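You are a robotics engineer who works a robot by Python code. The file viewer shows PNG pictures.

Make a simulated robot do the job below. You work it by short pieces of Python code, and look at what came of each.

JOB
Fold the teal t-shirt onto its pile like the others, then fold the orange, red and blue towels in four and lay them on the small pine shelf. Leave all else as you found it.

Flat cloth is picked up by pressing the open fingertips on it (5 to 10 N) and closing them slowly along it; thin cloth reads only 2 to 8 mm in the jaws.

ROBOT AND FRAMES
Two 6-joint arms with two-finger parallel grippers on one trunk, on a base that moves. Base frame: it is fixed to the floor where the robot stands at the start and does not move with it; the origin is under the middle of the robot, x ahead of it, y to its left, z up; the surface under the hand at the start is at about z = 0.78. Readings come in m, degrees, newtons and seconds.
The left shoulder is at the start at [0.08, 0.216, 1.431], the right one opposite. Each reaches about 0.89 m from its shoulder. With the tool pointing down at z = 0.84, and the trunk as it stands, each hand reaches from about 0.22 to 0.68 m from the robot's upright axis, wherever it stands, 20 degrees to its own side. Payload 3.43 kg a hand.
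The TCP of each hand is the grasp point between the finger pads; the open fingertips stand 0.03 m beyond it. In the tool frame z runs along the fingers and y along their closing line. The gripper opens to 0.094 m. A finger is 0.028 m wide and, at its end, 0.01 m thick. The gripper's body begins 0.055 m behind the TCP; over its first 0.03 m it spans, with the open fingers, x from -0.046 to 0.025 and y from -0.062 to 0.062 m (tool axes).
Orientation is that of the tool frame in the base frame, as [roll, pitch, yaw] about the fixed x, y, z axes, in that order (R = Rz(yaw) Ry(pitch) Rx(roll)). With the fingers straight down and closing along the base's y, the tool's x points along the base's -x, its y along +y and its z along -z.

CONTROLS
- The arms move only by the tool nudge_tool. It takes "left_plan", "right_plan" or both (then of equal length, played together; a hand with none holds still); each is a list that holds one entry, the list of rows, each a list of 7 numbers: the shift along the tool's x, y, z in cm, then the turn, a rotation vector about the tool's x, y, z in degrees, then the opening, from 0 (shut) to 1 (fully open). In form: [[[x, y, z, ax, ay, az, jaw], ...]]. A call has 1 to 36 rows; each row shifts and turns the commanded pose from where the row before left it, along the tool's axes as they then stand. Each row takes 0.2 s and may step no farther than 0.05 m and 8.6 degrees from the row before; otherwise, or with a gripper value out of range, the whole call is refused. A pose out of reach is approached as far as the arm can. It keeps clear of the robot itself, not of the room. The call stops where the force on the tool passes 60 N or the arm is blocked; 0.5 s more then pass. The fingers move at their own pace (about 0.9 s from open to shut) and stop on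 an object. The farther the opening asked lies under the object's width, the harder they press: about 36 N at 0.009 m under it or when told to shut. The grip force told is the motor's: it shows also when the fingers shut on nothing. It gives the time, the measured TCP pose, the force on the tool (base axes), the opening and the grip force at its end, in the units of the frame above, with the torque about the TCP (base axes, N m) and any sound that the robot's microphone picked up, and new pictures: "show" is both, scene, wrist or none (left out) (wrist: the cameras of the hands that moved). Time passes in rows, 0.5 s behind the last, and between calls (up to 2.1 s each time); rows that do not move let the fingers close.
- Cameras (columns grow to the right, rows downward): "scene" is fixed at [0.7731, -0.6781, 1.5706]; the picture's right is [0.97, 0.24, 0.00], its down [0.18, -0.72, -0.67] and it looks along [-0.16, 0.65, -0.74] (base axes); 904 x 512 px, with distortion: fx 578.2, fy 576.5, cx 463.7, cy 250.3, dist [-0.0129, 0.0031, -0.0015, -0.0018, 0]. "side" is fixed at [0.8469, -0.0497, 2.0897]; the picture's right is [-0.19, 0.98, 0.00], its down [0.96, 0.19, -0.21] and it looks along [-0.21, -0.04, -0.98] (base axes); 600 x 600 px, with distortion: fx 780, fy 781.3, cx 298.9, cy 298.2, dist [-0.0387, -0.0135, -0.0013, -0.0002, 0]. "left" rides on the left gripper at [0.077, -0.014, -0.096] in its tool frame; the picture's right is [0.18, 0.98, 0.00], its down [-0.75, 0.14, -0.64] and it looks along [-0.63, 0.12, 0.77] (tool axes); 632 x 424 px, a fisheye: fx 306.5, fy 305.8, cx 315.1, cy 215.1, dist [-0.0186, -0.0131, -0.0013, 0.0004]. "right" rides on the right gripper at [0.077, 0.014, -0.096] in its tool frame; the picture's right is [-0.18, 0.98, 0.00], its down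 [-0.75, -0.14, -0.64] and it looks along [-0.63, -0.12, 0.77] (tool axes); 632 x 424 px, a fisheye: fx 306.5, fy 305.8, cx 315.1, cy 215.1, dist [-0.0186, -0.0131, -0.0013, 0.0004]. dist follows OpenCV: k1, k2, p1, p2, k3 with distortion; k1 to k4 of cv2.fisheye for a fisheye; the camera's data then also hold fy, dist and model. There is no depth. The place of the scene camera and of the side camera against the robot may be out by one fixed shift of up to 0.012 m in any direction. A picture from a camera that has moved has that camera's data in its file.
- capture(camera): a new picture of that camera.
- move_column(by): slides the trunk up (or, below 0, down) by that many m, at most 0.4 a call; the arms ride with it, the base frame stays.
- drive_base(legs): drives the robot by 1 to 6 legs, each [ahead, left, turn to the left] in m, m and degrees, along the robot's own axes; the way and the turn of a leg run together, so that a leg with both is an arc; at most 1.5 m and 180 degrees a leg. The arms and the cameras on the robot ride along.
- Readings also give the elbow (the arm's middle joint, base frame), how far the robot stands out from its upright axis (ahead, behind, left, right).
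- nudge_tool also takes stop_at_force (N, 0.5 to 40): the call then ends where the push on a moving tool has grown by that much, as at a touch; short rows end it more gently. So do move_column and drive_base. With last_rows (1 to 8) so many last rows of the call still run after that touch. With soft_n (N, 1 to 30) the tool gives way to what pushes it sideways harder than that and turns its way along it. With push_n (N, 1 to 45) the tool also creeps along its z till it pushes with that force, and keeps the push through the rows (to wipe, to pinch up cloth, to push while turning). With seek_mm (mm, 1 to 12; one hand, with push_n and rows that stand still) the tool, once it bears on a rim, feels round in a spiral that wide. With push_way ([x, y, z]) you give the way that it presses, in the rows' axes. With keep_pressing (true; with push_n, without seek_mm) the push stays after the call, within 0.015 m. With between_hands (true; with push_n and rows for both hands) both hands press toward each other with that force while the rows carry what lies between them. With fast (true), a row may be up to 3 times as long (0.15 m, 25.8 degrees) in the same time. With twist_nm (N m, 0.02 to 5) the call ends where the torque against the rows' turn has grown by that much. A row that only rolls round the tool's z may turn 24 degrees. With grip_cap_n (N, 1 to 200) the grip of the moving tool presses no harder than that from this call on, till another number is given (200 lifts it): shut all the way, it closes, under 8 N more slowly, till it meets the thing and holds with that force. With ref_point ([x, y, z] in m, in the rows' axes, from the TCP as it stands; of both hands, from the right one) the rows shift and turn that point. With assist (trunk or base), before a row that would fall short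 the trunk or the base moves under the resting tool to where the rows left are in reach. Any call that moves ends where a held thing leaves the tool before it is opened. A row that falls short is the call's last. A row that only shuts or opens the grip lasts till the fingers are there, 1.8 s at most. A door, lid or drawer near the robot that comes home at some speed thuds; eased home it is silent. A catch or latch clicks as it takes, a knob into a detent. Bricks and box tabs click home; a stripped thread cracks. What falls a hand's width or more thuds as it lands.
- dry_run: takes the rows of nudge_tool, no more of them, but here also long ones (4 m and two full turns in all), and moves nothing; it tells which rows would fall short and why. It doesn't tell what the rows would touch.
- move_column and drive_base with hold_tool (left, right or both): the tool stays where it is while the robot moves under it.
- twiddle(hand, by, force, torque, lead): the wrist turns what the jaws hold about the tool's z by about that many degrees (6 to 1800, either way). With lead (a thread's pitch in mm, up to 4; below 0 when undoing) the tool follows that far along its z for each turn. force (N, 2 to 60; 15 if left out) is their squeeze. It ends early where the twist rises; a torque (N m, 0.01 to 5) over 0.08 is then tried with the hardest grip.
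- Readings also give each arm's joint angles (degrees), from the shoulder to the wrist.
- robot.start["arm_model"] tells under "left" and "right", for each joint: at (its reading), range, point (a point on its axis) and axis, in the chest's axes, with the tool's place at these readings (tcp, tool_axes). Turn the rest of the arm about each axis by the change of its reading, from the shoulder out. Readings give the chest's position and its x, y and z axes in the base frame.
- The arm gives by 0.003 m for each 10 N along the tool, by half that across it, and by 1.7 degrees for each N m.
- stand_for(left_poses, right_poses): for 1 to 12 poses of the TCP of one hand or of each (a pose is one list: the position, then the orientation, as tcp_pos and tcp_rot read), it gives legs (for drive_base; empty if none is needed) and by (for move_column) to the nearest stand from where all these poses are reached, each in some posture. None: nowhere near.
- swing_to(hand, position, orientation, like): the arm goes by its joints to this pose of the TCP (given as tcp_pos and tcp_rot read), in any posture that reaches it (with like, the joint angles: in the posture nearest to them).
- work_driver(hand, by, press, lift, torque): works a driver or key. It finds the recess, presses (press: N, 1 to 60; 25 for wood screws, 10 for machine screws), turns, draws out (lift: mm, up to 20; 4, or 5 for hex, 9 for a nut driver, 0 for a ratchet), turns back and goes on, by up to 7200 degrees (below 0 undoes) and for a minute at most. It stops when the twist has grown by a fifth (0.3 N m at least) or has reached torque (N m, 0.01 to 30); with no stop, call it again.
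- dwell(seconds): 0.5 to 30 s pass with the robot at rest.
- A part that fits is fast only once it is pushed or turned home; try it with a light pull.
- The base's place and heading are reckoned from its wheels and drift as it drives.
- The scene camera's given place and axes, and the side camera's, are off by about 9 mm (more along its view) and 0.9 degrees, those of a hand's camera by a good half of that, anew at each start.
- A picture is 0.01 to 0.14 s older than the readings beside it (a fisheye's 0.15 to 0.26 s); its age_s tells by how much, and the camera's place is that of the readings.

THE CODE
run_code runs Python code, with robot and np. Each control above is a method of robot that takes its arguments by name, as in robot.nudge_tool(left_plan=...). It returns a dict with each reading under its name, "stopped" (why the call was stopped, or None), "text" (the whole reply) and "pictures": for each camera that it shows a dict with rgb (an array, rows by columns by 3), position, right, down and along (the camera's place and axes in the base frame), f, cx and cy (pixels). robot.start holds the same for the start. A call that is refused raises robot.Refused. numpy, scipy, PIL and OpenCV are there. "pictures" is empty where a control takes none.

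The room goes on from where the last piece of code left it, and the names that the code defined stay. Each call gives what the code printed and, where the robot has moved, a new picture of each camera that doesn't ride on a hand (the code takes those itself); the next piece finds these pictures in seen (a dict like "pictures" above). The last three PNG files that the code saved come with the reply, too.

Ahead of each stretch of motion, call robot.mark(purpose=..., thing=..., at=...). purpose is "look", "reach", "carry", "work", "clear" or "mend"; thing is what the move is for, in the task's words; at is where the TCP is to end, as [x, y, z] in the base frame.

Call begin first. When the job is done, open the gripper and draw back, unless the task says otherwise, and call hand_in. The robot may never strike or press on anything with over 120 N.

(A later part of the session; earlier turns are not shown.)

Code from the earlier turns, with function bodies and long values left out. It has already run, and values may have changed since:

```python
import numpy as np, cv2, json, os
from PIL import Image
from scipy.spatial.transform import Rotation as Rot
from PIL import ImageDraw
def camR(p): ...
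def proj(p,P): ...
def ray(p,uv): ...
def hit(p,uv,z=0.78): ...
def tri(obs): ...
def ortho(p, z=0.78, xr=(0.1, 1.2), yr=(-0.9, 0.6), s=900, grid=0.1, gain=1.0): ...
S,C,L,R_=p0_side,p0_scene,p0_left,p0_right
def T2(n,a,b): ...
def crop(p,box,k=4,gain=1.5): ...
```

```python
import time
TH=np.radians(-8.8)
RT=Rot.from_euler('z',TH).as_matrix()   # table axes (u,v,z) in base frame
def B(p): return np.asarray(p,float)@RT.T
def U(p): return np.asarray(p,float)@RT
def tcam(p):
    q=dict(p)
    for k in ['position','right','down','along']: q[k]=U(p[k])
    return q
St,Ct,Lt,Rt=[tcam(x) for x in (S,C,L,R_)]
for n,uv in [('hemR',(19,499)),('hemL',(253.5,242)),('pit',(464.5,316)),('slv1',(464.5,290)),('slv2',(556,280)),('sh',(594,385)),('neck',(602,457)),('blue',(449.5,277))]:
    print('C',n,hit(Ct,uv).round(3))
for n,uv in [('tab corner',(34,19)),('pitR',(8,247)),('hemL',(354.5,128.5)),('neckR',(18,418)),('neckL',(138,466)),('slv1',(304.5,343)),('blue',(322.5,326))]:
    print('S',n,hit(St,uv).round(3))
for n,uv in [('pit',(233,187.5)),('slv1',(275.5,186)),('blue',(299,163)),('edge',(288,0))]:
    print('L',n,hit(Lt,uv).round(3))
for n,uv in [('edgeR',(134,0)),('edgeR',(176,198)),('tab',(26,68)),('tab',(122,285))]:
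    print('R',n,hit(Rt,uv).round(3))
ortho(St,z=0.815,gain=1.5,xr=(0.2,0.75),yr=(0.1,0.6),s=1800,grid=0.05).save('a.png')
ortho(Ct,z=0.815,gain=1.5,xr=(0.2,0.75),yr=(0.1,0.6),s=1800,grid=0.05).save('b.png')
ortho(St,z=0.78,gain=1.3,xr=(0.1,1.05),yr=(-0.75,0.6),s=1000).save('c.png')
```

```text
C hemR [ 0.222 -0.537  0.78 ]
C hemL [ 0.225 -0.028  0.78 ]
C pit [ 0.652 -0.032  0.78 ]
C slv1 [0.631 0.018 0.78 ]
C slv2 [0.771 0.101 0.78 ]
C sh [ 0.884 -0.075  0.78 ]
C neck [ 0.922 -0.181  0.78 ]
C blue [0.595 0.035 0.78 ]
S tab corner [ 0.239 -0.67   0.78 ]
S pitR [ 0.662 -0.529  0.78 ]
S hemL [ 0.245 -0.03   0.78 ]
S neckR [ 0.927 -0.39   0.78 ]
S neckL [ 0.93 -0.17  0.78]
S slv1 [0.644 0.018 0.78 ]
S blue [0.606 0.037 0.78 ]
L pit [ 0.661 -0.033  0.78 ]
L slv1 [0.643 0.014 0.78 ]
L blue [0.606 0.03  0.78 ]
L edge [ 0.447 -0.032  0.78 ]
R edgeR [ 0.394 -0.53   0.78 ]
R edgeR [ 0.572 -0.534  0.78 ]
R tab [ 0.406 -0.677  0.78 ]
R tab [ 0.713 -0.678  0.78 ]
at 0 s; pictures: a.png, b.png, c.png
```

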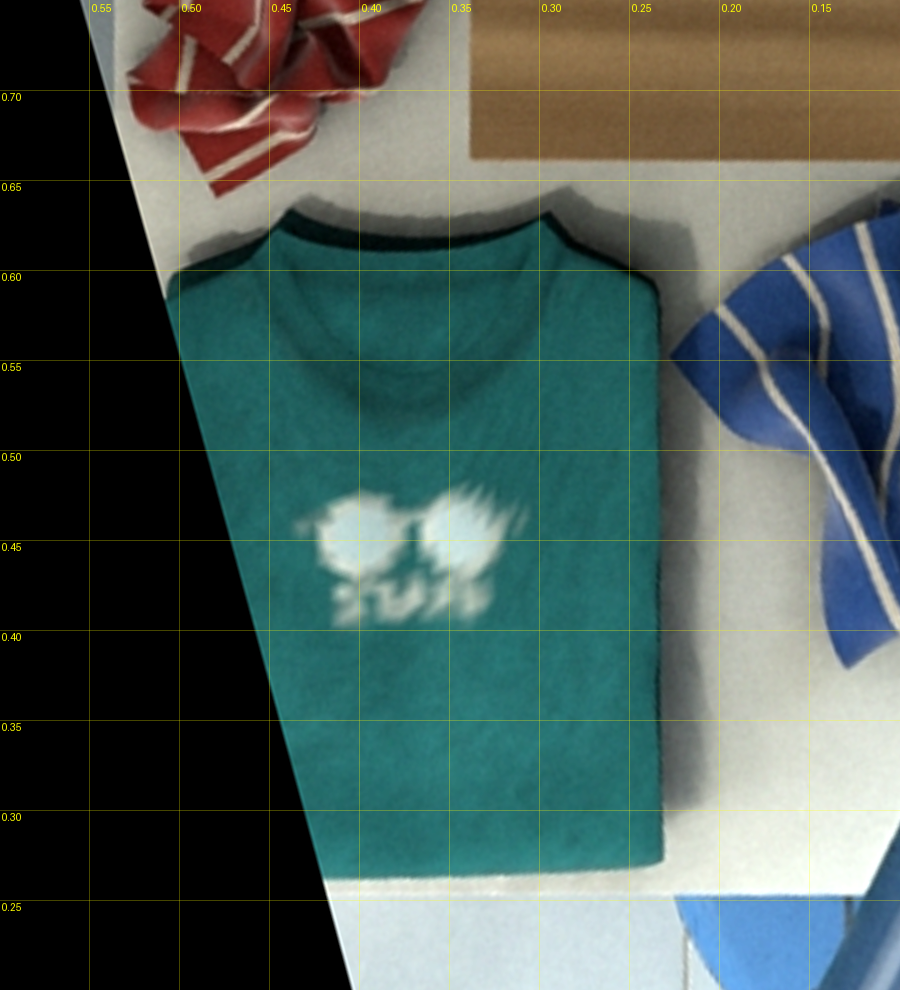

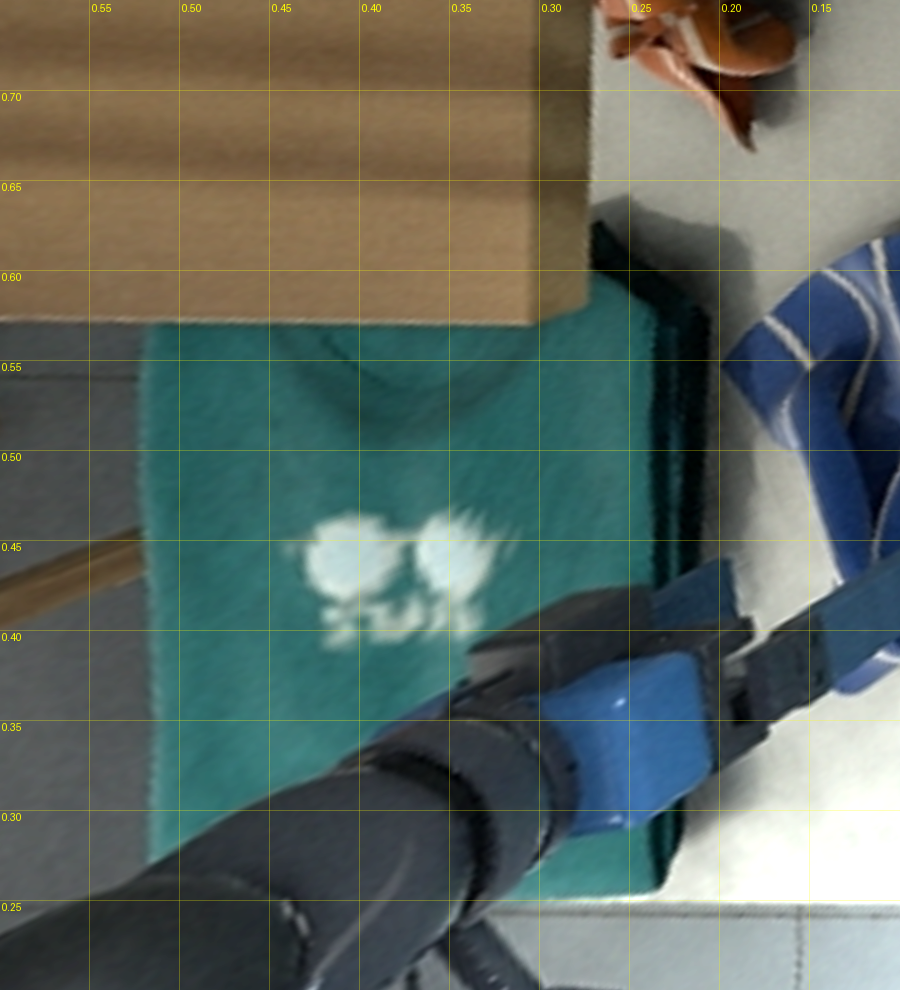

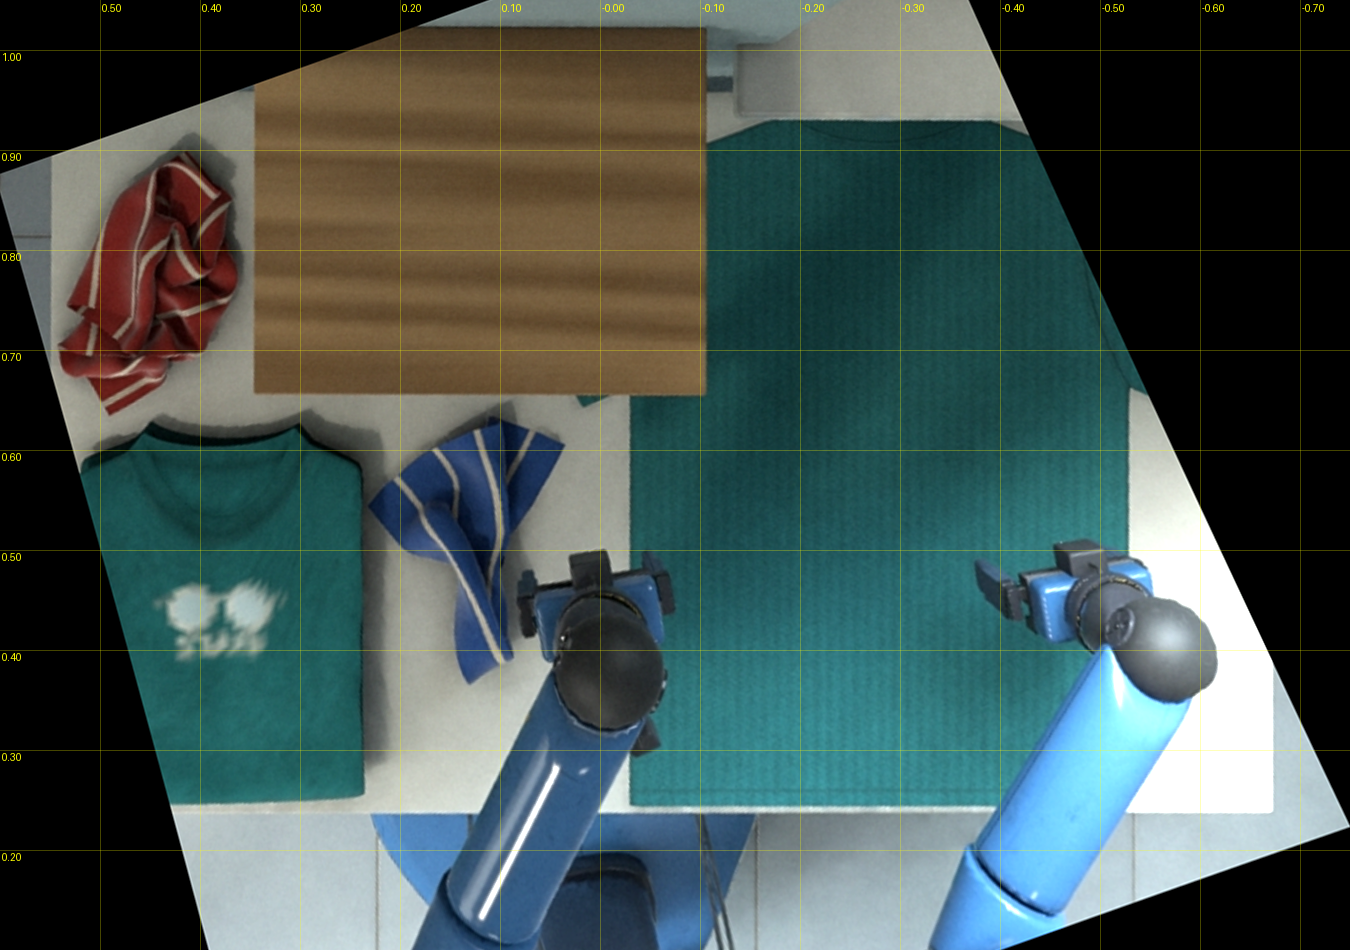

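```python
lib=r'''
import numpy as np
from scipy.spatial.transform import Rotation as Rot
from scipy.optimize import least_squares
AM=robot.start['arm_model']
JI=[0,1,3,4,5,6]
def rotm(ax,a):
    x,y,z=ax;K=np.array([[0,-z,y],[z,0,-x],[-y,x,0]]);return np.eye(3)+np.sin(a)*K+(1-np.cos(a))*K@K
def fk(hand,q):
    m=AM[hand];R=np.eye(3);t=np.zeros(3);pts={}
    for i,j in enumerate(JI):
        p=np.array(m['point'][j]);ax=np.array(m['axis'][j]);ax=ax/np.linalg.norm(ax)
        pts[j]=R@p+t
        Rj=rotm(ax,np.radians(q[i]-m['at'][j]))
        t=R@(p-Rj@p)+t;R=R@Rj
    return R@np.array(m['tcp'])+t,R@np.array(m['tool_axes']).T,pts
def ik(hand,P,Rm,q0=None):
    m=AM[hand];lo=np.array([m['range'][j][0] for j in JI]);hi=np.array([m['range'][j][1] for j in JI])
    if q0 is None:
        q0=np.array([m['at'][j] for j in JI])
    def f(q):
        p,R,_=fk(hand,q);return np.r_[(p-P)*100,Rot.from_matrix(Rm.T@R).as_rotvec()*20]
    s=least_squares(f,np.clip(q0,lo+.01,hi-.01),bounds=(lo,hi),x_scale=20,max_nfev=40)
    return s.x,float(np.linalg.norm(s.fun))
# stand = (u,v,heading deg against table, chest z); all in table frame
def to_chest(stand,P,Rm):
    Rz=Rot.from_euler('z',stand[2],degrees=True).as_matrix();o=np.array([stand[0],stand[1],stand[3]])
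    return Rz.T@(np.asarray(P)-o),Rz.T@Rm
def from_chest(stand,P):
    Rz=Rot.from_euler('z',stand[2],degrees=True).as_matrix();return Rz@P+np.array([stand[0],stand[1],stand[3]])
def toolR(yaw=0,lean=(0,0)):
    # yaw 0: camera toward -u, closing along v.  lean=(a,b): fingers point toward +u by a deg, toward +v by b deg
    R0=Rot.from_euler('z',yaw,degrees=True).as_matrix()@np.diag([-1.,1,-1])
    return Rot.from_rotvec(np.radians([lean[1],-lean[0],0])).as_matrix()@R0
BOX={'shelf':((0.70,-0.06,1.108),(0.98,0.275,1.135)),'sill':((0.914,-1.2,0.99),(1.1,-0.10,1.022)),'wall':((0.975,-1.5,0),(1.2,1.5,2.5)),'table':((0.238,-0.675,0.74),(0.96,0.548,0.78))}
def spheres(hand,stand,P,Rm,q):
    _,_,pts=fk(hand,q);sh,el,wr=[from_chest(stand,pts[j]) for j in (1,3,5)]
    S_=[]
    for t in np.linspace(0,1,8): S_.append((sh+(el-sh)*t,0.06,'upper'))
    for t in np.linspace(0,1,9): S_.append((el+(wr-el)*t,0.055-0.012*t,'fore'))
    S_.append((wr,0.05,'wrist'))
    for z in (-0.16,-0.12): S_.append((P+Rm@[0,0,z],0.042,'neck'))
    for y in (-0.035,0,0.035): S_.append((P+Rm@[-0.008,y,-0.08],0.036,'body'))
    S_.append((P+Rm@[0.083,0.014*(1 if hand=='right' else -1),-0.105],0.028,'cam'))
    S_.append((P+Rm@[0,0,-0.02],0.025,'finger'))
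    return S_
def clear_env(S_):
    best=(9,None)
    for n,(lo,hi) in BOX.items():
        for c,r,nm in S_:
            if n=='table' and nm=='finger': continue
            d=np.linalg.norm(np.maximum(0,np.maximum(np.array(lo)-c,c-np.array(hi))))-r
            if d<best[0]: best=(round(float(d),3),n+'/'+nm)
    return best
def clear_two(A,B_):
    a=np.array([s[0] for s in A]);b=np.array([s[0] for s in B_])
    d=np.linalg.norm(a[:,None]-b[None],axis=-1)-np.array([s[1] for s in A])[:,None]-np.array([s[1] for s in B_])[None]
    i,j=np.unravel_index(d.argmin(),d.shape);return round(float(d[i,j]),3),A[i][2]+'/'+B_[j][2]
def check(stand,Lp=None,Rp=None,q0=None,pr=True):
    out={};SS={}
    for h,x in (('left',Lp),('right',Rp)):
        if x is None: continue
        P=np.asarray(x[0],float);p,R=to_chest(stand,P,x[1])
        q,e=ik(h,p,R,None if q0 is None or h not in q0 else q0[h][0])
        SS[h]=spheres(h,stand,P,x[1],q);out[h]=(q,e,clear_env(SS[h]))
    out['two']=clear_two(SS['left'],SS['right']) if len(SS)==2 else (9,'')
    if pr: print(' | '.join('%s q%s e%.1f %s'%(h[0],np.round(out[h][0]).astype(int).tolist(),out[h][1],out[h][2]) for h in SS),out['two'])
    return out
'''
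open('lib1.py','w').write(lib);exec(lib)
for h in ('left','right'):
    p,Rm,pts=fk(h,[AM[h]['at'][j] for j in JI])
    print(h,np.linalg.norm(pts[3]-pts[1]),np.linalg.norm(pts[5]-pts[3]),np.linalg.norm(p-pts[5]))
# cables and column in front of the robot
def plane(p,a,b):
    n=np.cross(ray(p,a),ray(p,b));return n/np.linalg.norm(n),np.asarray(p['position'])
crop(S,(270,0,520,200),4,1.4).save('a.png');crop(C,(0,0,300,340),3,1.4).save('b.png')
```

```text
left 0.36430043919819804 0.31969352511428817 0.20500019512185833
right 0.3643959110637769 0.31973994120222143 0.20500002439024248
at 0 s; pictures: a.png, b.png
```

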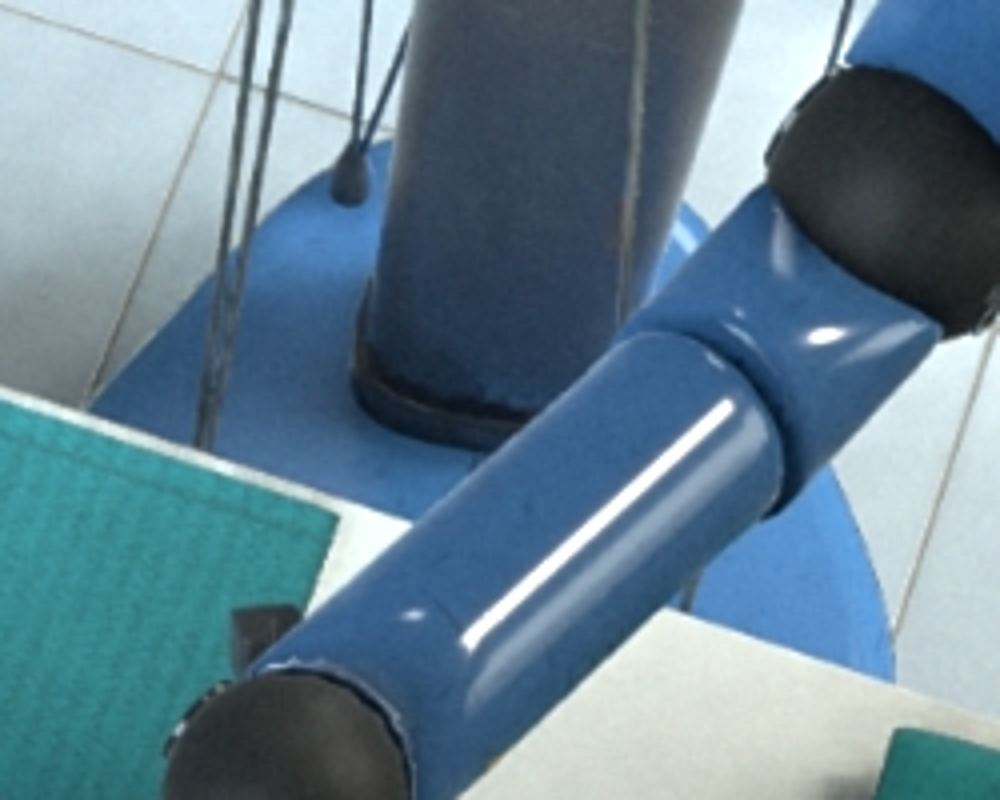

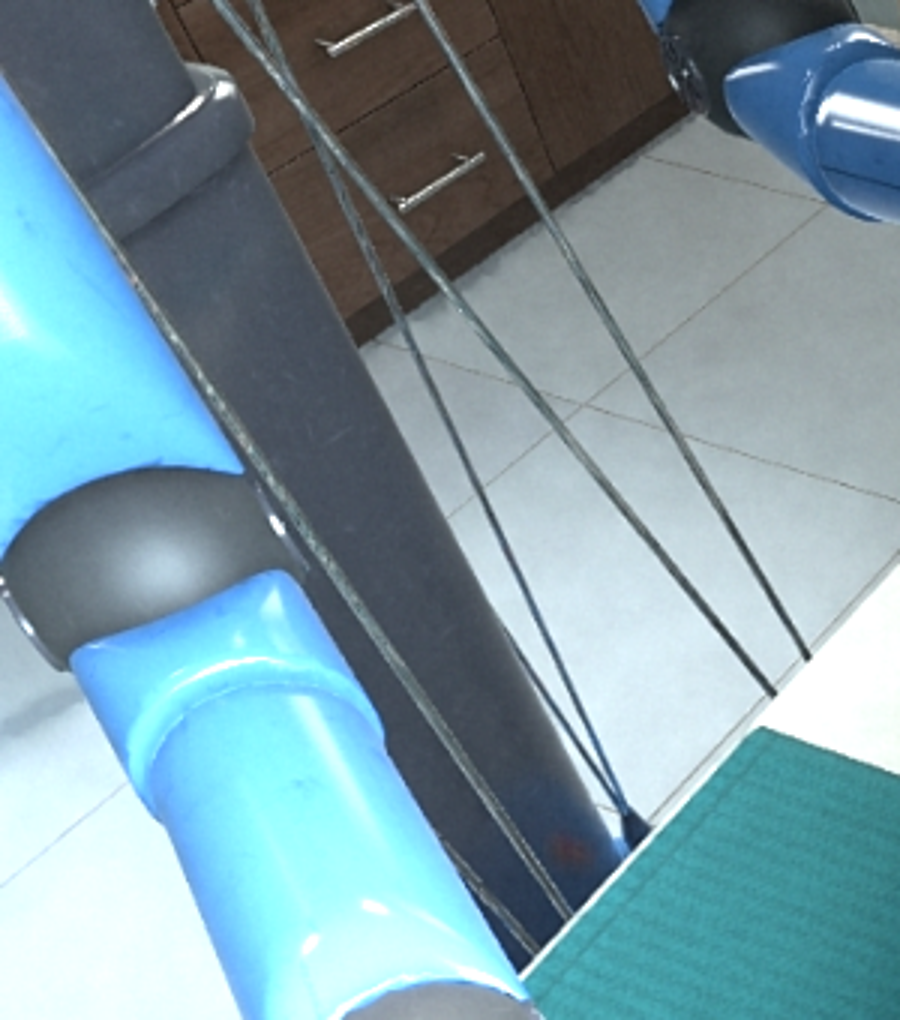

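```python
lib2=r'''
def aik(hand,P,Rm):
    # closed-form approx: returns q (6), in chest frame; elbow down
    sg=1 if hand=='left' else -1
    sh=np.array([0.0797,0.2157*sg,0.0]);w=P-0.205*Rm[:,2];d=w-sh
    az=np.arctan2(d[1],d[0]);r=np.hypot(d[0],d[1]);D=np.linalg.norm(d);a,b=0.3643,0.3197
    over=max(0,D-0.680);Dc=min(D,0.680)
    el=np.pi-np.arccos(np.clip((a*a+b*b-Dc*Dc)/(2*a*b),-1,1))
    ph=np.arctan2(d[2],r)-np.arccos(np.clip((a*a+Dc*Dc-b*b)/(2*a*Dc),-1,1))
    e=np.array([np.cos(az),np.sin(az),0]);E=sh+a*(np.cos(ph)*e+[0,0,np.sin(ph)])
    f=np.cos(ph+el)*e+[0,0,np.sin(ph+el)]
    j6=np.degrees(np.arccos(np.clip(f@Rm[:,2],-1,1)))
    return dict(az=np.degrees(az),D=D,el=np.degrees(el),ph=np.degrees(ph),j6=j6,sh=sh,E=E,w=w)
def sph2(hand,stand,P,Rm):
    p,R=to_chest(stand,P,Rm);k=aik(hand,p,R);sh,el,wr=[from_chest(stand,k[j]) for j in ('sh','E','w')]
    t=np.linspace(0,1,7)[:,None];t2=np.linspace(0,1,8)[:,None]
    loc=np.array([[0,0,-.16],[0,0,-.12],[-.008,-.035,-.08],[-.008,0,-.08],[-.008,.035,-.08],[0.083,0.014*(1 if hand=='right' else -1),-0.105]])
    c=np.vstack([sh+(el-sh)*t,el+(wr-el)*t2,P+loc@Rm.T])
    r=np.r_[np.full(7,.058),.055-.008*t2[:,0],.042,.042,.036,.036,.036,.028]
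    return k,c,r
def margin(stand,Lp,Rp,detail=False):
    m={};SS=[]
    for h,x in (('left',Lp),('right',Rp)):
        if x is None: continue
        k,c,r=sph2(h,stand,np.asarray(x[0],float),x[1]);SS.append((c,r))
        m[h+'reach']=0.682-k['D'];m[h+'j6']=(115-k['j6'])*.004;m[h+'el']=(145-k['el'])*.004;m[h+'az']=(105-abs(k['az']))*.004
        for n,(lo,hi) in BOX.items():
            m[h+n]=(np.linalg.norm(np.maximum(0,np.maximum(np.array(lo)-c,c-np.array(hi))),axis=1)-r).min()
        m[h+'col']=(np.hypot(c[3:,0]-stand[0],c[3:,1]-stand[1])-r[3:]-0.10).min()
    if len(SS)==2:
        m['two']=(np.linalg.norm(SS[0][0][:,None]-SS[1][0][None],axis=-1)-SS[0][1][:,None]-SS[1][1][None]).min()
    if detail: return sorted([(round(float(v),3),k) for k,v in m.items()])[:3]
    return min(m.values())
'''
open('lib2.py','w').write(lib2);exec(lib2)
print(aik('left',np.array(AM['left']['tcp']),np.array(AM['left']['tool_axes']).T))
def search(wps,farhand,vs=np.arange(-0.45,0.21,0.05),hs=range(-60,61,10),zs=(1.15,1.2,1.25,1.3,1.35,1.4),top=3,u0=0.0):
    res=[]
    for v0 in vs:
        for h in hs:
            for z in zs:
                st=(u0,v0,h,z);mm=9
                for far,near in wps:
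                    mm=min(mm,margin(st,*((far,near) if farhand=='left' else (near,far))))
                    if mm<-0.08: break
                res.append((mm,st))
    res.sort(key=lambda x:-x[0])
    for mm,st in res[:top]:
        print(farhand,round(mm,3),np.round(st,2).tolist(),[margin(st,*((f,n) if farhand=='left' else (n,f)),detail=True)[0] for f,n in wps])
W=lambda u,v,z,yaw=0,a=0,b=0:(np.array([u,v,z]),toolR(yaw,(a,b)))
X1=[(W(.77,-.625,.81,0,28),W(.275,-.50,.81)),(W(.77,-.42,.95,0,28),W(.275,-.42,.88)),(W(.77,-.215,.83,0,28,-20),W(.275,-.34,.83,0,0,-25))]
Y1=[(W(.77,.065,.81,0,28),W(.275,-.06,.81)),(W(.77,-.14,.95,0,28),W(.275,-.14,.88)),(W(.77,-.345,.83,0,28,20),W(.275,-.22,.83,0,0,25))]
X2=[(W(.85,-.395,.81,0,30),W(.285,-.395,.81)),(W(.85,-.39,1.07,0,45),W(.285,-.39,1.07,0,10)),(W(.85,-.16,.83,0,30,-10),W(.285,-.16,.83,0,0,-10))]
Y2=[(W(.85,-.165,.81,0,30),W(.285,-.165,.81)),(W(.85,-.3,1.07,0,45),W(.285,-.3,1.07,0,10)),(W(.85,-.55,.83,0,30,10),W(.285,-.55,.83,0,0,10))]
for n,w in (('X1',X1),('Y1',Y1),('X2',X2),('Y2',Y2)):
    print(n)
    search(w,'left',hs=range(-60,1,10),top=2);search(w,'right',hs=range(0,61,10),top=2)
```

```text
{'az': np.float64(-32.677647482053644), 'D': np.float64(0.576367878930202), 'el': np.float64(65.31566295365904), 'ph': np.float64(-56.7342247672568), 'j6': np.float64(98.6650668870175), 'sh': array([0.0797, 0.2157, 0.    ]), 'E': array([ 0.24789876,  0.10781096, -0.30460404]), 'w': array([ 0.5139845, -0.0628665, -0.2569   ])}
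X1
left -0.025 [0.0, -0.2, -60.0, 1.25] [(-0.012, 'leftreach'), (-0.025, 'rightj6'), (-0.025, 'rightcol')]
left -0.032 [0.0, -0.25, -50.0, 1.3] [(-0.032, 'leftreach'), (-0.0, 'rightj6'), (-0.024, 'rightcol')]
right -0.025 [0.0, -0.4, 30.0, 1.3] [(-0.025, 'leftcol'), (-0.003, 'two'), (-0.024, 'rightreach')]
right -0.026 [0.0, -0.45, 40.0, 1.3] [(-0.026, 'leftcol'), (0.002, 'leftj6'), (-0.018, 'rightreach')]
Y1
left -0.022 [0.0, -0.05, -50.0, 1.3] [(-0.022, 'rightcol'), (0.003, 'rightj6'), (-0.022, 'leftreach')]
left -0.022 [0.0, -0.0, -60.0, 1.3] [(-0.021, 'rightcol'), (0.008, 'rightj6'), (-0.022, 'leftreach')]
right -0.028 [0.0, -0.35, 60.0, 1.3] [(-0.026, 'rightreach'), (0.007, 'leftj6'), (-0.028, 'leftcol')]
right -0.029 [0.0, -0.05, 10.0, 1.3] [(-0.029, 'rightreach'), (-0.019, 'two'), (-0.022, 'leftcol')]
X2
left -0.047 [0.0, -0.1, -60.0, 1.35] [(-0.035, 'leftreach'), (-0.047, 'rightj6'), (-0.035, 'rightcol')]
left -0.052 [0.0, -0.25, -40.0, 1.4] [(-0.051, 'leftreach'), (-0.036, 'rightj6'), (-0.052, 'rightcol')]
right -0.047 [0.0, -0.45, 60.0, 1.35] [(-0.023, 'leftcol'), (-0.047, 'leftj6'), (-0.041, 'rightreach')]
right -0.048 [0.0, -0.4, 60.0, 1.4] [(-0.044, 'leftcol'), (-0.048, 'leftcol'), (-0.043, 'rightreach')]
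Y2
left -0.063 [0.0, -0.4, -30.0, 1.35] [(-0.06, 'rightcol'), (-0.062, 'two'), (-0.063, 'leftreach')]
left -0.07 [0.0, -0.35, -40.0, 1.35] [(-0.07, 'rightcol'), (-0.05, 'rightj6'), (-0.054, 'leftreach')]
right -0.067 [0.0, -0.2, 20.0, 1.35] [(-0.049, 'rightreach'), (-0.059, 'leftj6'), (-0.067, 'leftreach')]
right -0.07 [0.0, -0.3, 30.0, 1.35] [(-0.05, 'rightreach'), (-0.07, 'leftj6'), (-0.069, 'leftcol')]
at 0 s; pictures: none, as the robot has not moved
```

```python
lib2=lib2.replace("(115-k['j6'])","(108.3-k['j6'])").replace("(145-k['el'])","(134-k['el'])")
open('lib2.py','w').write(lib2);exec(lib2)
from scipy.optimize import minimize
def opt_plan(fp,npz,farhand,nyaw,seed):
    # x: v0,h,zlow,zapex,u0, far a(3), near a(3)
    def build(x):
        out=[]
        for i in range(3):
            st=(min(x[4],0.01),x[0],x[1]*100,x[3] if i==1 else x[2])
            fa=np.clip(x[5+i]*100,0,(32,60,35)[i]);na=np.clip(x[8+i]*100,-25,(20,40,25)[i])
            far=W(*fp[i][:3],0,fa,fp[i][3]);near=W(*npz[i][:3],nyaw,na,npz[i][3])
            out.append((st,)+((far,near) if farhand=='left' else (near,far)))
        return out
    def f(x):
        ms=np.array([margin(*b) for b in build(x)]);return np.log(np.exp(-ms*300).sum())/300
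    r=minimize(f,seed,method='Powell',options=dict(maxfev=900,xtol=5e-3,ftol=1e-3))
    x=r.x
    print(farhand,nyaw,'v0 %.2f h %.0f z %.2f %.2f u0 %.2f'%(x[0],x[1]*100,x[2],x[3],x[4]),(x[5:]*100).round().tolist(),[margin(*b,detail=True)[0] for b in build(x)])
PL={'X1':([(.77,-.625,.81,0),(.77,-.42,.95,0),(.77,-.215,.83,-15)],[(.28,-.50,.81,0),(.28,-.42,.88,0),(.28,-.34,.83,-15)]),
'Y1':([(.77,.065,.81,0),(.77,-.14,.95,0),(.77,-.345,.83,15)],[(.28,-.06,.81,0),(.28,-.14,.88,0),(.28,-.22,.83,15)]),
'X2':([(.84,-.40,.81,0),(.84,-.39,1.07,0),(.84,-.16,.83,0)],[(.30,-.40,.81,0),(.30,-.39,1.07,0),(.30,-.16,.83,0)]),
'Y2':([(.84,-.16,.81,0),(.84,-.3,1.07,0),(.84,-.55,.83,0)],[(.30,-.16,.81,0),(.30,-.3,1.07,0),(.30,-.55,.83,0)])}
t0=time.time()
for n,(fp,npz) in PL.items():
    print(n)
    vm=np.mean([p[1] for p in npz])
    for fh,sg in (('left',-1),('right',1)):
        opt_plan(fp,npz,fh,180,np.array([vm-sg*0.3,sg*.8,1.28,1.45,0,.28,.4,.3,0,.1,0]))
print(time.time()-t0)
```

```text
X1
left 180 v0 -0.10 h -74 z 1.14 1.35 u0 2.05 [233.0, 40.0, 14.0, 381.0, 215.0, 205.0] [(0.006, 'leftreach'), (0.055, 'rightcol'), (0.005, 'leftj6')]
right 180 v0 -0.69 h 75 z 1.16 1.29 u0 1.62 [12.0, 40.0, 192.0, 162.0, 172.0, 162.0] [(0.006, 'leftcol'), (0.044, 'leftcol'), (0.007, 'leftj6')]
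Y1
left 180 v0 0.13 h -75 z 1.16 1.29 u0 3.80 [20.0, 40.0, 192.0, 162.0, 172.0, 162.0] [(0.006, 'lefttable'), (0.044, 'rightcol'), (0.007, 'leftreach')]
right 180 v0 -0.47 h 77 z 1.13 1.39 u0 1.35 [163.0, 202.0, 15.0, 630.0, 775.0, 135.0] [(0.006, 'rightreach'), (0.052, 'leftcol'), (0.003, 'leftcol')]
X2
left 180 v0 0.08 h -81 z 1.13 1.32 u0 0.01 [483.0, 202.0, 30.0, 162.0, 465.0, 455.0] [(0.009, 'leftreach'), (0.063, 'leftreach'), (0.009, 'rightcol')]
right 180 v0 -0.62 h 76 z 1.14 1.59 u0 1.62 [28.0, 40.0, 192.0, 162.0, 172.0, 338.0] [(0.01, 'leftcol'), (0.026, 'leftcol'), (0.013, 'rightreach')]
Y2
left 180 v0 -0.00 h -81 z 1.09 1.39 u0 1.62 [28.0, 40.0, 192.0, 162.0, 172.0, 0.0] [(-0.025, 'rightcol'), (0.034, 'rightcol'), (-0.023, 'leftreach')]
right 180 v0 -0.69 h 79 z 1.08 1.43 u0 1.62 [190.0, 202.0, 30.0, 0.0, 172.0, 162.0] [(-0.025, 'rightreach'), (0.057, 'leftcol'), (-0.027, 'leftcol')]
8.18176007270813
at 0 s; pictures: none, as the robot has not moved
```

```python
n2,o2=plane(C,(190,305),(20,41))
for a,b in (((321,110),(333.5,0)),((322.5,110),(342,0))):
    n1,o1=plane(S,a,b)
    for z in (0.3,0.76,1.2):
        xy=np.linalg.solve(np.array([n1[:2],n2[:2]]),[n1@o1-n1[2]*z,n2@o2-n2[2]*z]);print(z,xy.round(3),np.hypot(*xy).round(3))
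lib3=r'''
from scipy.interpolate import PchipInterpolator, CubicSpline
from scipy.spatial.transform import Slerp
ST={'last':robot.start,'jaw':{'left':1.0,'right':1.0}}
def pose(h,r=None):
    r=r or ST['last'];return U(r[h+'_tcp_pos']),RT.T@Rot.from_euler('xyz',r[h+'_tcp_rot'],degrees=True).as_matrix()
def stand(r=None):
    r=r or ST['last'];c=U(r['chest position']);ax=U(r['chest axes'][0]);return (c[0],c[1],np.degrees(np.arctan2(ax[1],ax[0])),c[2])
def rep(r):
    ST['last']=r
    s='t=%.1f stop=%s stand=%s'%(r['time'],r['stopped'],np.round(stand(r),3).tolist())
    for h in ('left','right'):
        P,Rm=pose(h,r);z=Rm[:,2]
        s+='\n  %s uvz=%s yaw=%.0f lean=(%.0f,%.0f) F=%s w=%.4f g=%.0f q=%s'%(h[0],P.round(4).tolist(),np.degrees(np.arctan2(-Rm[0,1],Rm[1,1])),np.degrees(np.arctan2(z[0],-z[2])),np.degrees(np.arctan2(z[1],-z[2])),U(r[h+'_contact_force']).round(1).tolist(),r[h+'_grip_width'],r[h+'_grip_force'],np.round(r[h+'_joint angles']).astype(int).tolist())
    known=set(robot.start.keys())
    for k in r:
        if k not in known and k!='pictures': s+='\n  %s: %s'%(k,r[k])
    print(s);return r
def leanR(yaw,tilt=0,roll=0):
    # yaw of the tool, then tilt about its closing axis (fingers away from the camera side), then roll about its x (fingers toward tool +y)
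    return Rot.from_euler('z',yaw,degrees=True).as_matrix()@Rot.from_euler('y',-tilt,degrees=True).as_matrix()@Rot.from_euler('x',roll,degrees=True).as_matrix()@np.diag([-1.,1,-1])
def sample(start,wps,s):
    # start=(P,R,jaw); wps list of (P,R,jaw); s in 0..len(wps)
    K=[start]+list(wps);k=np.arange(len(K))
    Ps=np.array([w[0] for w in K],float)
    P=(PchipInterpolator(k,Ps)(s) if len(K)>2 else Ps[0]+np.outer(s,Ps[1]-Ps[0]))
    Rs=Slerp(k,Rot.from_matrix(np.array([w[1] for w in K])))(np.clip(s,0,len(K)-1))
    return P,Rs,np.interp(s,k,[w[2] for w in K])
def fill(h,wps,start=None):
    P,Rm=start if start is not None else pose(h);st=(P,Rm,ST['jaw'][h]);out=[];c=st
    for w in wps:
        w=tuple(w)+(None,)*(3-len(w))
        c=(np.asarray(w[0],float) if w[0] is not None else c[0],w[1] if w[1] is not None else c[1],w[2]/0.094 if w[2] is not None else c[2]);out.append(c)
    return st,out
def plan(L=None,R=None,step=0.04,rstep=7.5,ease=True,startL=None,startR=None,nmin=1):
    H={h:fill(h,w,s0) for h,w,s0 in (('left',L,startL),('right',R,startR)) if w is not None}
    n=len(next(iter(H.values()))[1]);s=np.linspace(0,n,60*n+1);cost=np.full(len(s)-1,1e-4)
    for h,(st,w) in H.items():
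        P,Rs,J=sample(st,w,s)
        cost=np.maximum(cost,np.maximum(np.linalg.norm(np.diff(P,axis=0),axis=1)/step,np.degrees((Rs[:-1].inv()*Rs[1:]).magnitude())/rstep))
        cost=np.maximum(cost,np.abs(np.diff(J))/0.25)
    cum=np.r_[0,np.cumsum(cost)];tot=cum[-1]
    N=max(nmin,int(np.ceil(tot+(1.4 if ease else 0))));wt=np.ones(N)
    if ease and N>=4: wt[0]=0.55;wt[-1]=0.35;wt[-2]=0.75
    ss=np.interp(np.r_[0,np.cumsum(wt)]/wt.sum()*tot,cum,s)
    out={}
    for h,(st,w) in H.items():
        P,Rs,J=sample(st,w,ss);M=Rs.as_matrix();rows=[]
        for i in range(N):
            rows.append([float(x) for x in np.r_[M[i].T@(P[i+1]-P[i])*100,np.degrees(Rot.from_matrix(M[i].T@M[i+1]).as_rotvec()),np.clip(J[i+1],0,1)]])
        out[h]=dict(rows=rows,P=P,M=M)
    return out
def audit(pl,st=None,every=False):
    st=st or stand();N=len(next(iter(pl.values()))['P']);worst={}
    for i in range(N):
        a=[(pl[h]['P'][i],pl[h]['M'][i]) if h in pl else pose(h) for h in ('left','right')]
        d=margin(st,*a,detail=True)
        if every: print(i,d)
        for v,k in d:
            if v<worst.get(k,(9,))[0]: worst[k]=(v,i)
    print('rows',N-1,'tightest',sorted([(v,k) for k,v in worst.items()])[:5])
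def dry(pl):
    r=robot.dry_run(**{h+'_plan':[pl[h]['rows']] for h in pl});print('DRY',r['text'][:900]);return r
def go(pl,**kw):
    N=len(next(iter(pl.values()))['rows']);r=None
    for i in range(0,N,36):
        r=robot.nudge_tool(**{h+'_plan':[pl[h]['rows'][i:i+36]] for h in pl},**kw)
        for h in pl: ST['jaw'][h]=pl[h]['rows'][i:i+36][-1][6]
        if r['stopped']: break
    return rep(r)
def mark(p,t,at): robot.mark(purpose=p,thing=t,at=[round(float(x),3) for x in B(at)])
def cap(c): return tcam(robot.capture(camera=c)['pictures'][c])
def leg_to(u,v,h):
    s=stand();d=Rot.from_euler('z',-s[2],degrees=True).apply([u-s[0],v-s[1],0]);return [float(d[0]),float(d[1]),float(h-s[2])]
'''
open('lib3.py','w').write(lib3);exec(lib3)
rep(robot.start)
st1=(0.0,-0.05,-75,1.22)
def tipTCP(u,v,Rm,z=0.782,clear=0.0):
    # TCP for which the middle of the fingertips is over (u,v) and their lowest edge at z+clear
    P=np.array([u,v,z+clear])-0.03*Rm[:,2];P[2]+=0.012*abs(Rm[2,0]);return P
RL=leanR(-35,28);PLg=tipTCP(0.746,-0.603,RL);RR=leanR(-90);PRg=tipTCP(0.280,-0.518,RR)
print(PLg,PRg)
check(st1,(PLg,RL),(PRg,RR));print(margin(st1,(PLg,RL),(PRg,RR),True))
a=(np.array([.72,-.43,.97]),toolR(0,(25,-15)));b=(np.array([.30,-.43,.89]),toolR(-90,(5,-8)))
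check(st1,a,b)
a=(np.array([.745,-.25,.83]),toolR(30,(15,-15)));b=(np.array([.30,-.335,.83]),toolR(-90,(5,-15)))
check(st1,a,b)
# poses during the turn
a=(np.array([.52,-.15,.97]),toolR(-10,(8,-5)));b=(np.array([.29,-.51,.89]),toolR(-90))
for t in np.linspace(0,1,5): check((0,-0.05*t,8.8-83.8*t,1.43),a,b)
check(st1,a,b)
```

```text
0.3 [ 0.11  -0.153] 0.189
0.76 [ 0.08  -0.145] 0.166
1.2 [ 0.05  -0.137] 0.146
0.3 [ 0.115 -0.157] 0.195
0.76 [ 0.067 -0.136] 0.151
1.2 [ 0.02  -0.115] 0.117
t=0.0 stop=None stand=[0.0, -0.0, 8.8, 1.43]
  l uvz=[0.5178, 0.0166, 0.9682] yaw=9 lean=(-0,0) F=[0.0, 0.0, 0.0] w=0.0940 g=0 q=[-33, 27, 0, 78, 0, -105, 33]
  r uvz=[0.5028, -0.4059, 0.8917] yaw=9 lean=(0,-0) F=[0.0, 0.0, 0.0] w=0.0940 g=0 q=[36, 14, 0, 85, 0, -98, -37]
[ 0.73446294 -0.59492167  0.81412209] [ 0.28  -0.518  0.812]
l q[27, 55, 34, -7, -61, 15] e0.0 (0.06, 'table/cam') | r q[-39, 40, 66, 0, -106, 54] e0.0 (0.076, 'table/body') (0.145, 'upper/cam')
[(0.01, 'leftreach'), (0.036, 'rightj6'), (0.06, 'lefttable')]
l q[38, 38, 95, -3, -104, 36] e0.0 (0.118, 'table/upper') | r q[-50, 34, 90, -6, -115, 62] e0.6 (0.151, 'table/body') (0.075, 'upper/cam')
l q[60, 24, 94, 10, -99, 49] e0.0 (0.065, 'table/upper') | r q[-63, 25, 94, -14, -110, 72] e0.0 (0.09, 'table/body') (0.054, 'upper/cam')
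l q[-48, 38, 60, -1, -88, 29] e0.0 (0.158, 'shelf/body') | r q[69, 0, 101, 0, -101, 30] e0.0 (0.154, 'table/body') (0.189, 'fore/upper')
l q[-28, 22, 86, -1, -99, 30] e0.0 (0.158, 'shelf/body') | r q[34, 3, 98, 0, -101, 44] e0.0 (0.154, 'table/body') (0.261, 'cam/cam')
l q[-5, 8, 106, -1, -105, 28] e0.0 (0.158, 'shelf/body') | r q[4, 12, 87, 0, -99, 53] e0.0 (0.154, 'table/body') (0.261, 'cam/cam')
l q[24, -4, 120, 0, -107, 20] e0.0 (0.158, 'shelf/body') | r q[-20, 25, 68, 0, -93, 56] e0.0 (0.154, 'table/body') (0.261, 'cam/cam')
l q[62, -11, 127, 3, -107, 4] e0.0 (0.158, 'shelf/body') | r q[-41, 43, 37, 0, -79, 56] e0.0 (0.154, 'table/body') (0.2, 'upper/upper')
l q[63, -4, 147, 5, -115, 6] e9.6 (0.016, 'table/upper') | r q[-41, 44, 72, 0, -115, 56] e0.7 (0.154, 'table/body') (0.211, 'upper/upper')
at 0 s; pictures: none, as the robot has not moved
```

```python
pl=plan(L=[((.53,-.16,.96),toolR(-10,(8,-5)),0.07)],R=[((.29,-.51,.885),toolR(-90),0.046)],rstep=8.3)
audit(pl);dry(pl)
mark('reach','teal t-shirt',(.29,-.51,.885))
r=go(pl)
if not r['stopped']:
    leg=leg_to(0.0,-0.08,-75);print(leg)
    r=rep(robot.drive_base(legs=[leg],hold_tool='both'))
    print(r['text'][:1500])
```

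```text
rows 14 tightest [((0.038, 14), 'leftreach'), ((0.039, 0), 'leftj6'), ((0.048, 14), 'leftcol'), ((0.057, 8), 'rightj6')]
DRY every row is in reach
t=3.4 stop=None stand=[0.0, -0.0, 8.8, 1.43]
  l uvz=[0.5299, -0.1603, 0.96] yaw=-10 lean=(8,-5) F=[1.5, 0.0, 0.3] w=0.0709 g=0 q=[-48, 41, 0, 52, -1, -84, 29]
  r uvz=[0.2902, -0.5099, 0.8856] yaw=-90 lean=(0,0) F=[2.5, 1.3, -1.7] w=0.0470 g=0 q=[69, 0, 0, 100, 0, -101, 30]
  left joints allow a turn about the tool's z of: [200.0, -140.0]
  right joints allow a turn about the tool's z of: [140.0, -200.0]
[-0.012538866902723048, -0.07885827051572425, -83.8]
t=13.3 stop=None stand=[-0.035, -0.052, -60.694, 1.43]
  l uvz=[0.5269, -0.1745, 0.9596] yaw=-12 lean=(8,-5) F=[-2.3, -1.1, -0.9] w=0.0709 g=0 q=[36, -1, 0, 115, 2, -104, 14]
  r uvz=[0.2788, -0.5186, 0.8853] yaw=-92 lean=(-0,-0) F=[0.1, -1.0, -1.3] w=0.0470 g=0 q=[-29, 34, 0, 52, 0, -86, 60]
  cut short: leg 1
time: 13.3
left_tcp_pos: [0.494, -0.2531, 0.9596]
left_tcp_rot: [-176.4, 8.7, 160.1]
left_contact_force: [-2.4, -0.7, -0.9]
left_moment: [0.03, -0.55, 0.08]
left_grip_width: 0.0709
left_grip_force: 0.0
left_joint angles: [36.3, -0.9, 0.0, 114.7, 1.6, -104.5, 13.6]
left_elbow: [0.213, -0.063, 1.068]
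right_tcp_pos: [0.1962, -0.5552, 0.8853]
right_tcp_rot: [-179.8, 0.1, 79.6]
right_contact_force: [-0.1, -1.0, -1.3]
right_moment: [0.01, -0.05, -0.13]
right_grip_width: 0.047
right_grip_force: 0.0
right_joint angles: [-28.6, 34.0, 0.0, 51.9, -0.2, -86.0, 59.5]
right_elbow: [-0.041, -0.349, 1.151]
trunk travel left (down, up): [-0.762, 0.078]
robot x, y, heading: [-0.0416, -0.0471, -69.4]
stands out: [0.61, 0.41, 0.48, 0.35]
chest position: [-0.0426, -0.0465, 1.4305]
chest axes: [[0.3503, -0.9366, -0.0003], [0.9366, 0.3503, -0.0003], [0.0003, -0.0002, 1.0]]
cut short: leg 1
at 13 s; pictures: scene, side
```

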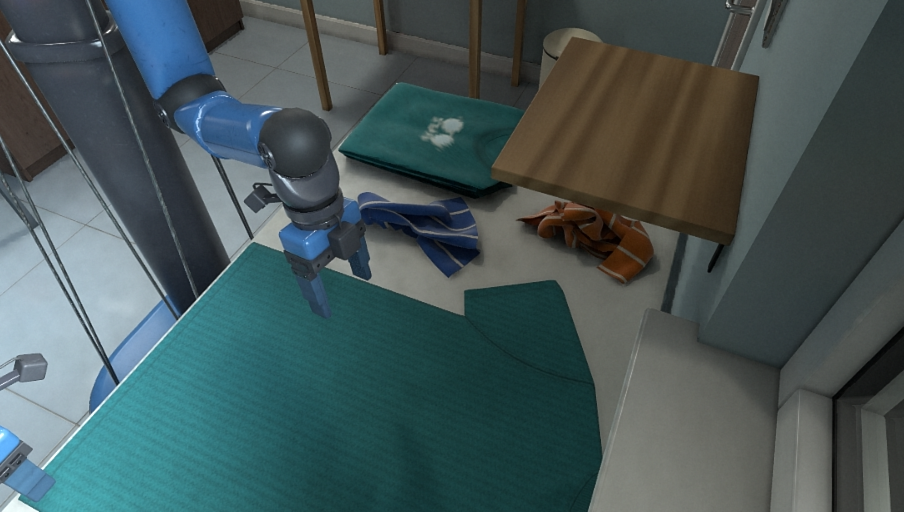

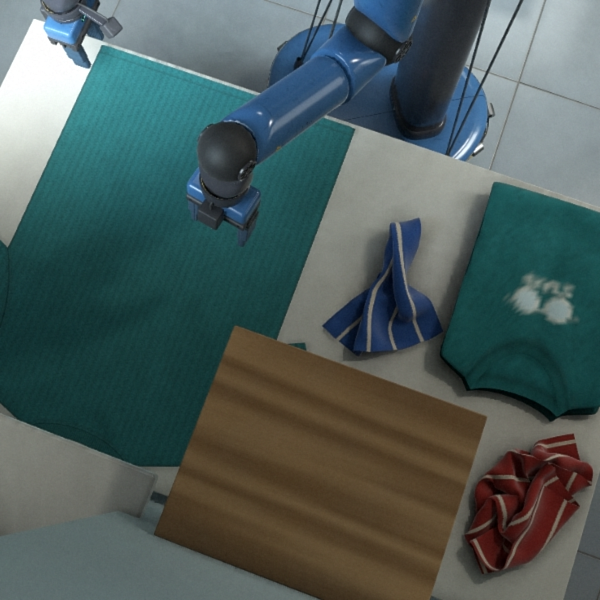

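```python
CAL=[(ST['last'],seen['scene'],seen['side'])]
def leg_to(u,v,h):
    s=stand();d=Rot.from_euler('z',-s[2],degrees=True).apply([u-s[0],v-s[1],0])[:2];t=np.radians(h-s[2])
    if abs(t)>1e-3:
        d=np.linalg.solve(np.array([[np.sin(t),-(1-np.cos(t))],[1-np.cos(t),np.sin(t)]])/t,d)
    return [float(d[0]),float(d[1]),float(h-s[2])]
leg=leg_to(0.0,-0.08,-75);print(leg)
mark('reach','teal t-shirt',(.515,-.335,.96))
r=rep(robot.drive_base(legs=[leg],hold_tool='right'))
pl_,pr_=cap('left'),cap('right')
ortho(pr_,gain=1.1,xr=(0.15,0.45),yr=(-0.72,-0.35),s=2500,grid=0.02).save('a.png')
ortho(pl_,gain=1.4,xr=(0.3,1.0),yr=(-0.8,0.0),s=1200,grid=0.05).save('b.png')
```

```text
[0.03879075083227091, 0.022078180347629088, -14.306419335906277]
t=15.8 stop=None stand=[0.0, -0.081, -75.253, 1.43]
  l uvz=[0.5135, -0.3402, 0.9597] yaw=-26 lean=(6,-7) F=[-1.1, 1.8, 0.2] w=0.0709 g=0 q=[36, -1, 0, 115, 2, -104, 14]
  r uvz=[0.2775, -0.5206, 0.8847] yaw=-92 lean=(-0,-0) F=[1.4, -2.1, -0.6] w=0.0470 g=0 q=[-42, 37, 0, 47, 0, -84, 59]
at 16 s; pictures: scene, side, a.png, b.png
```

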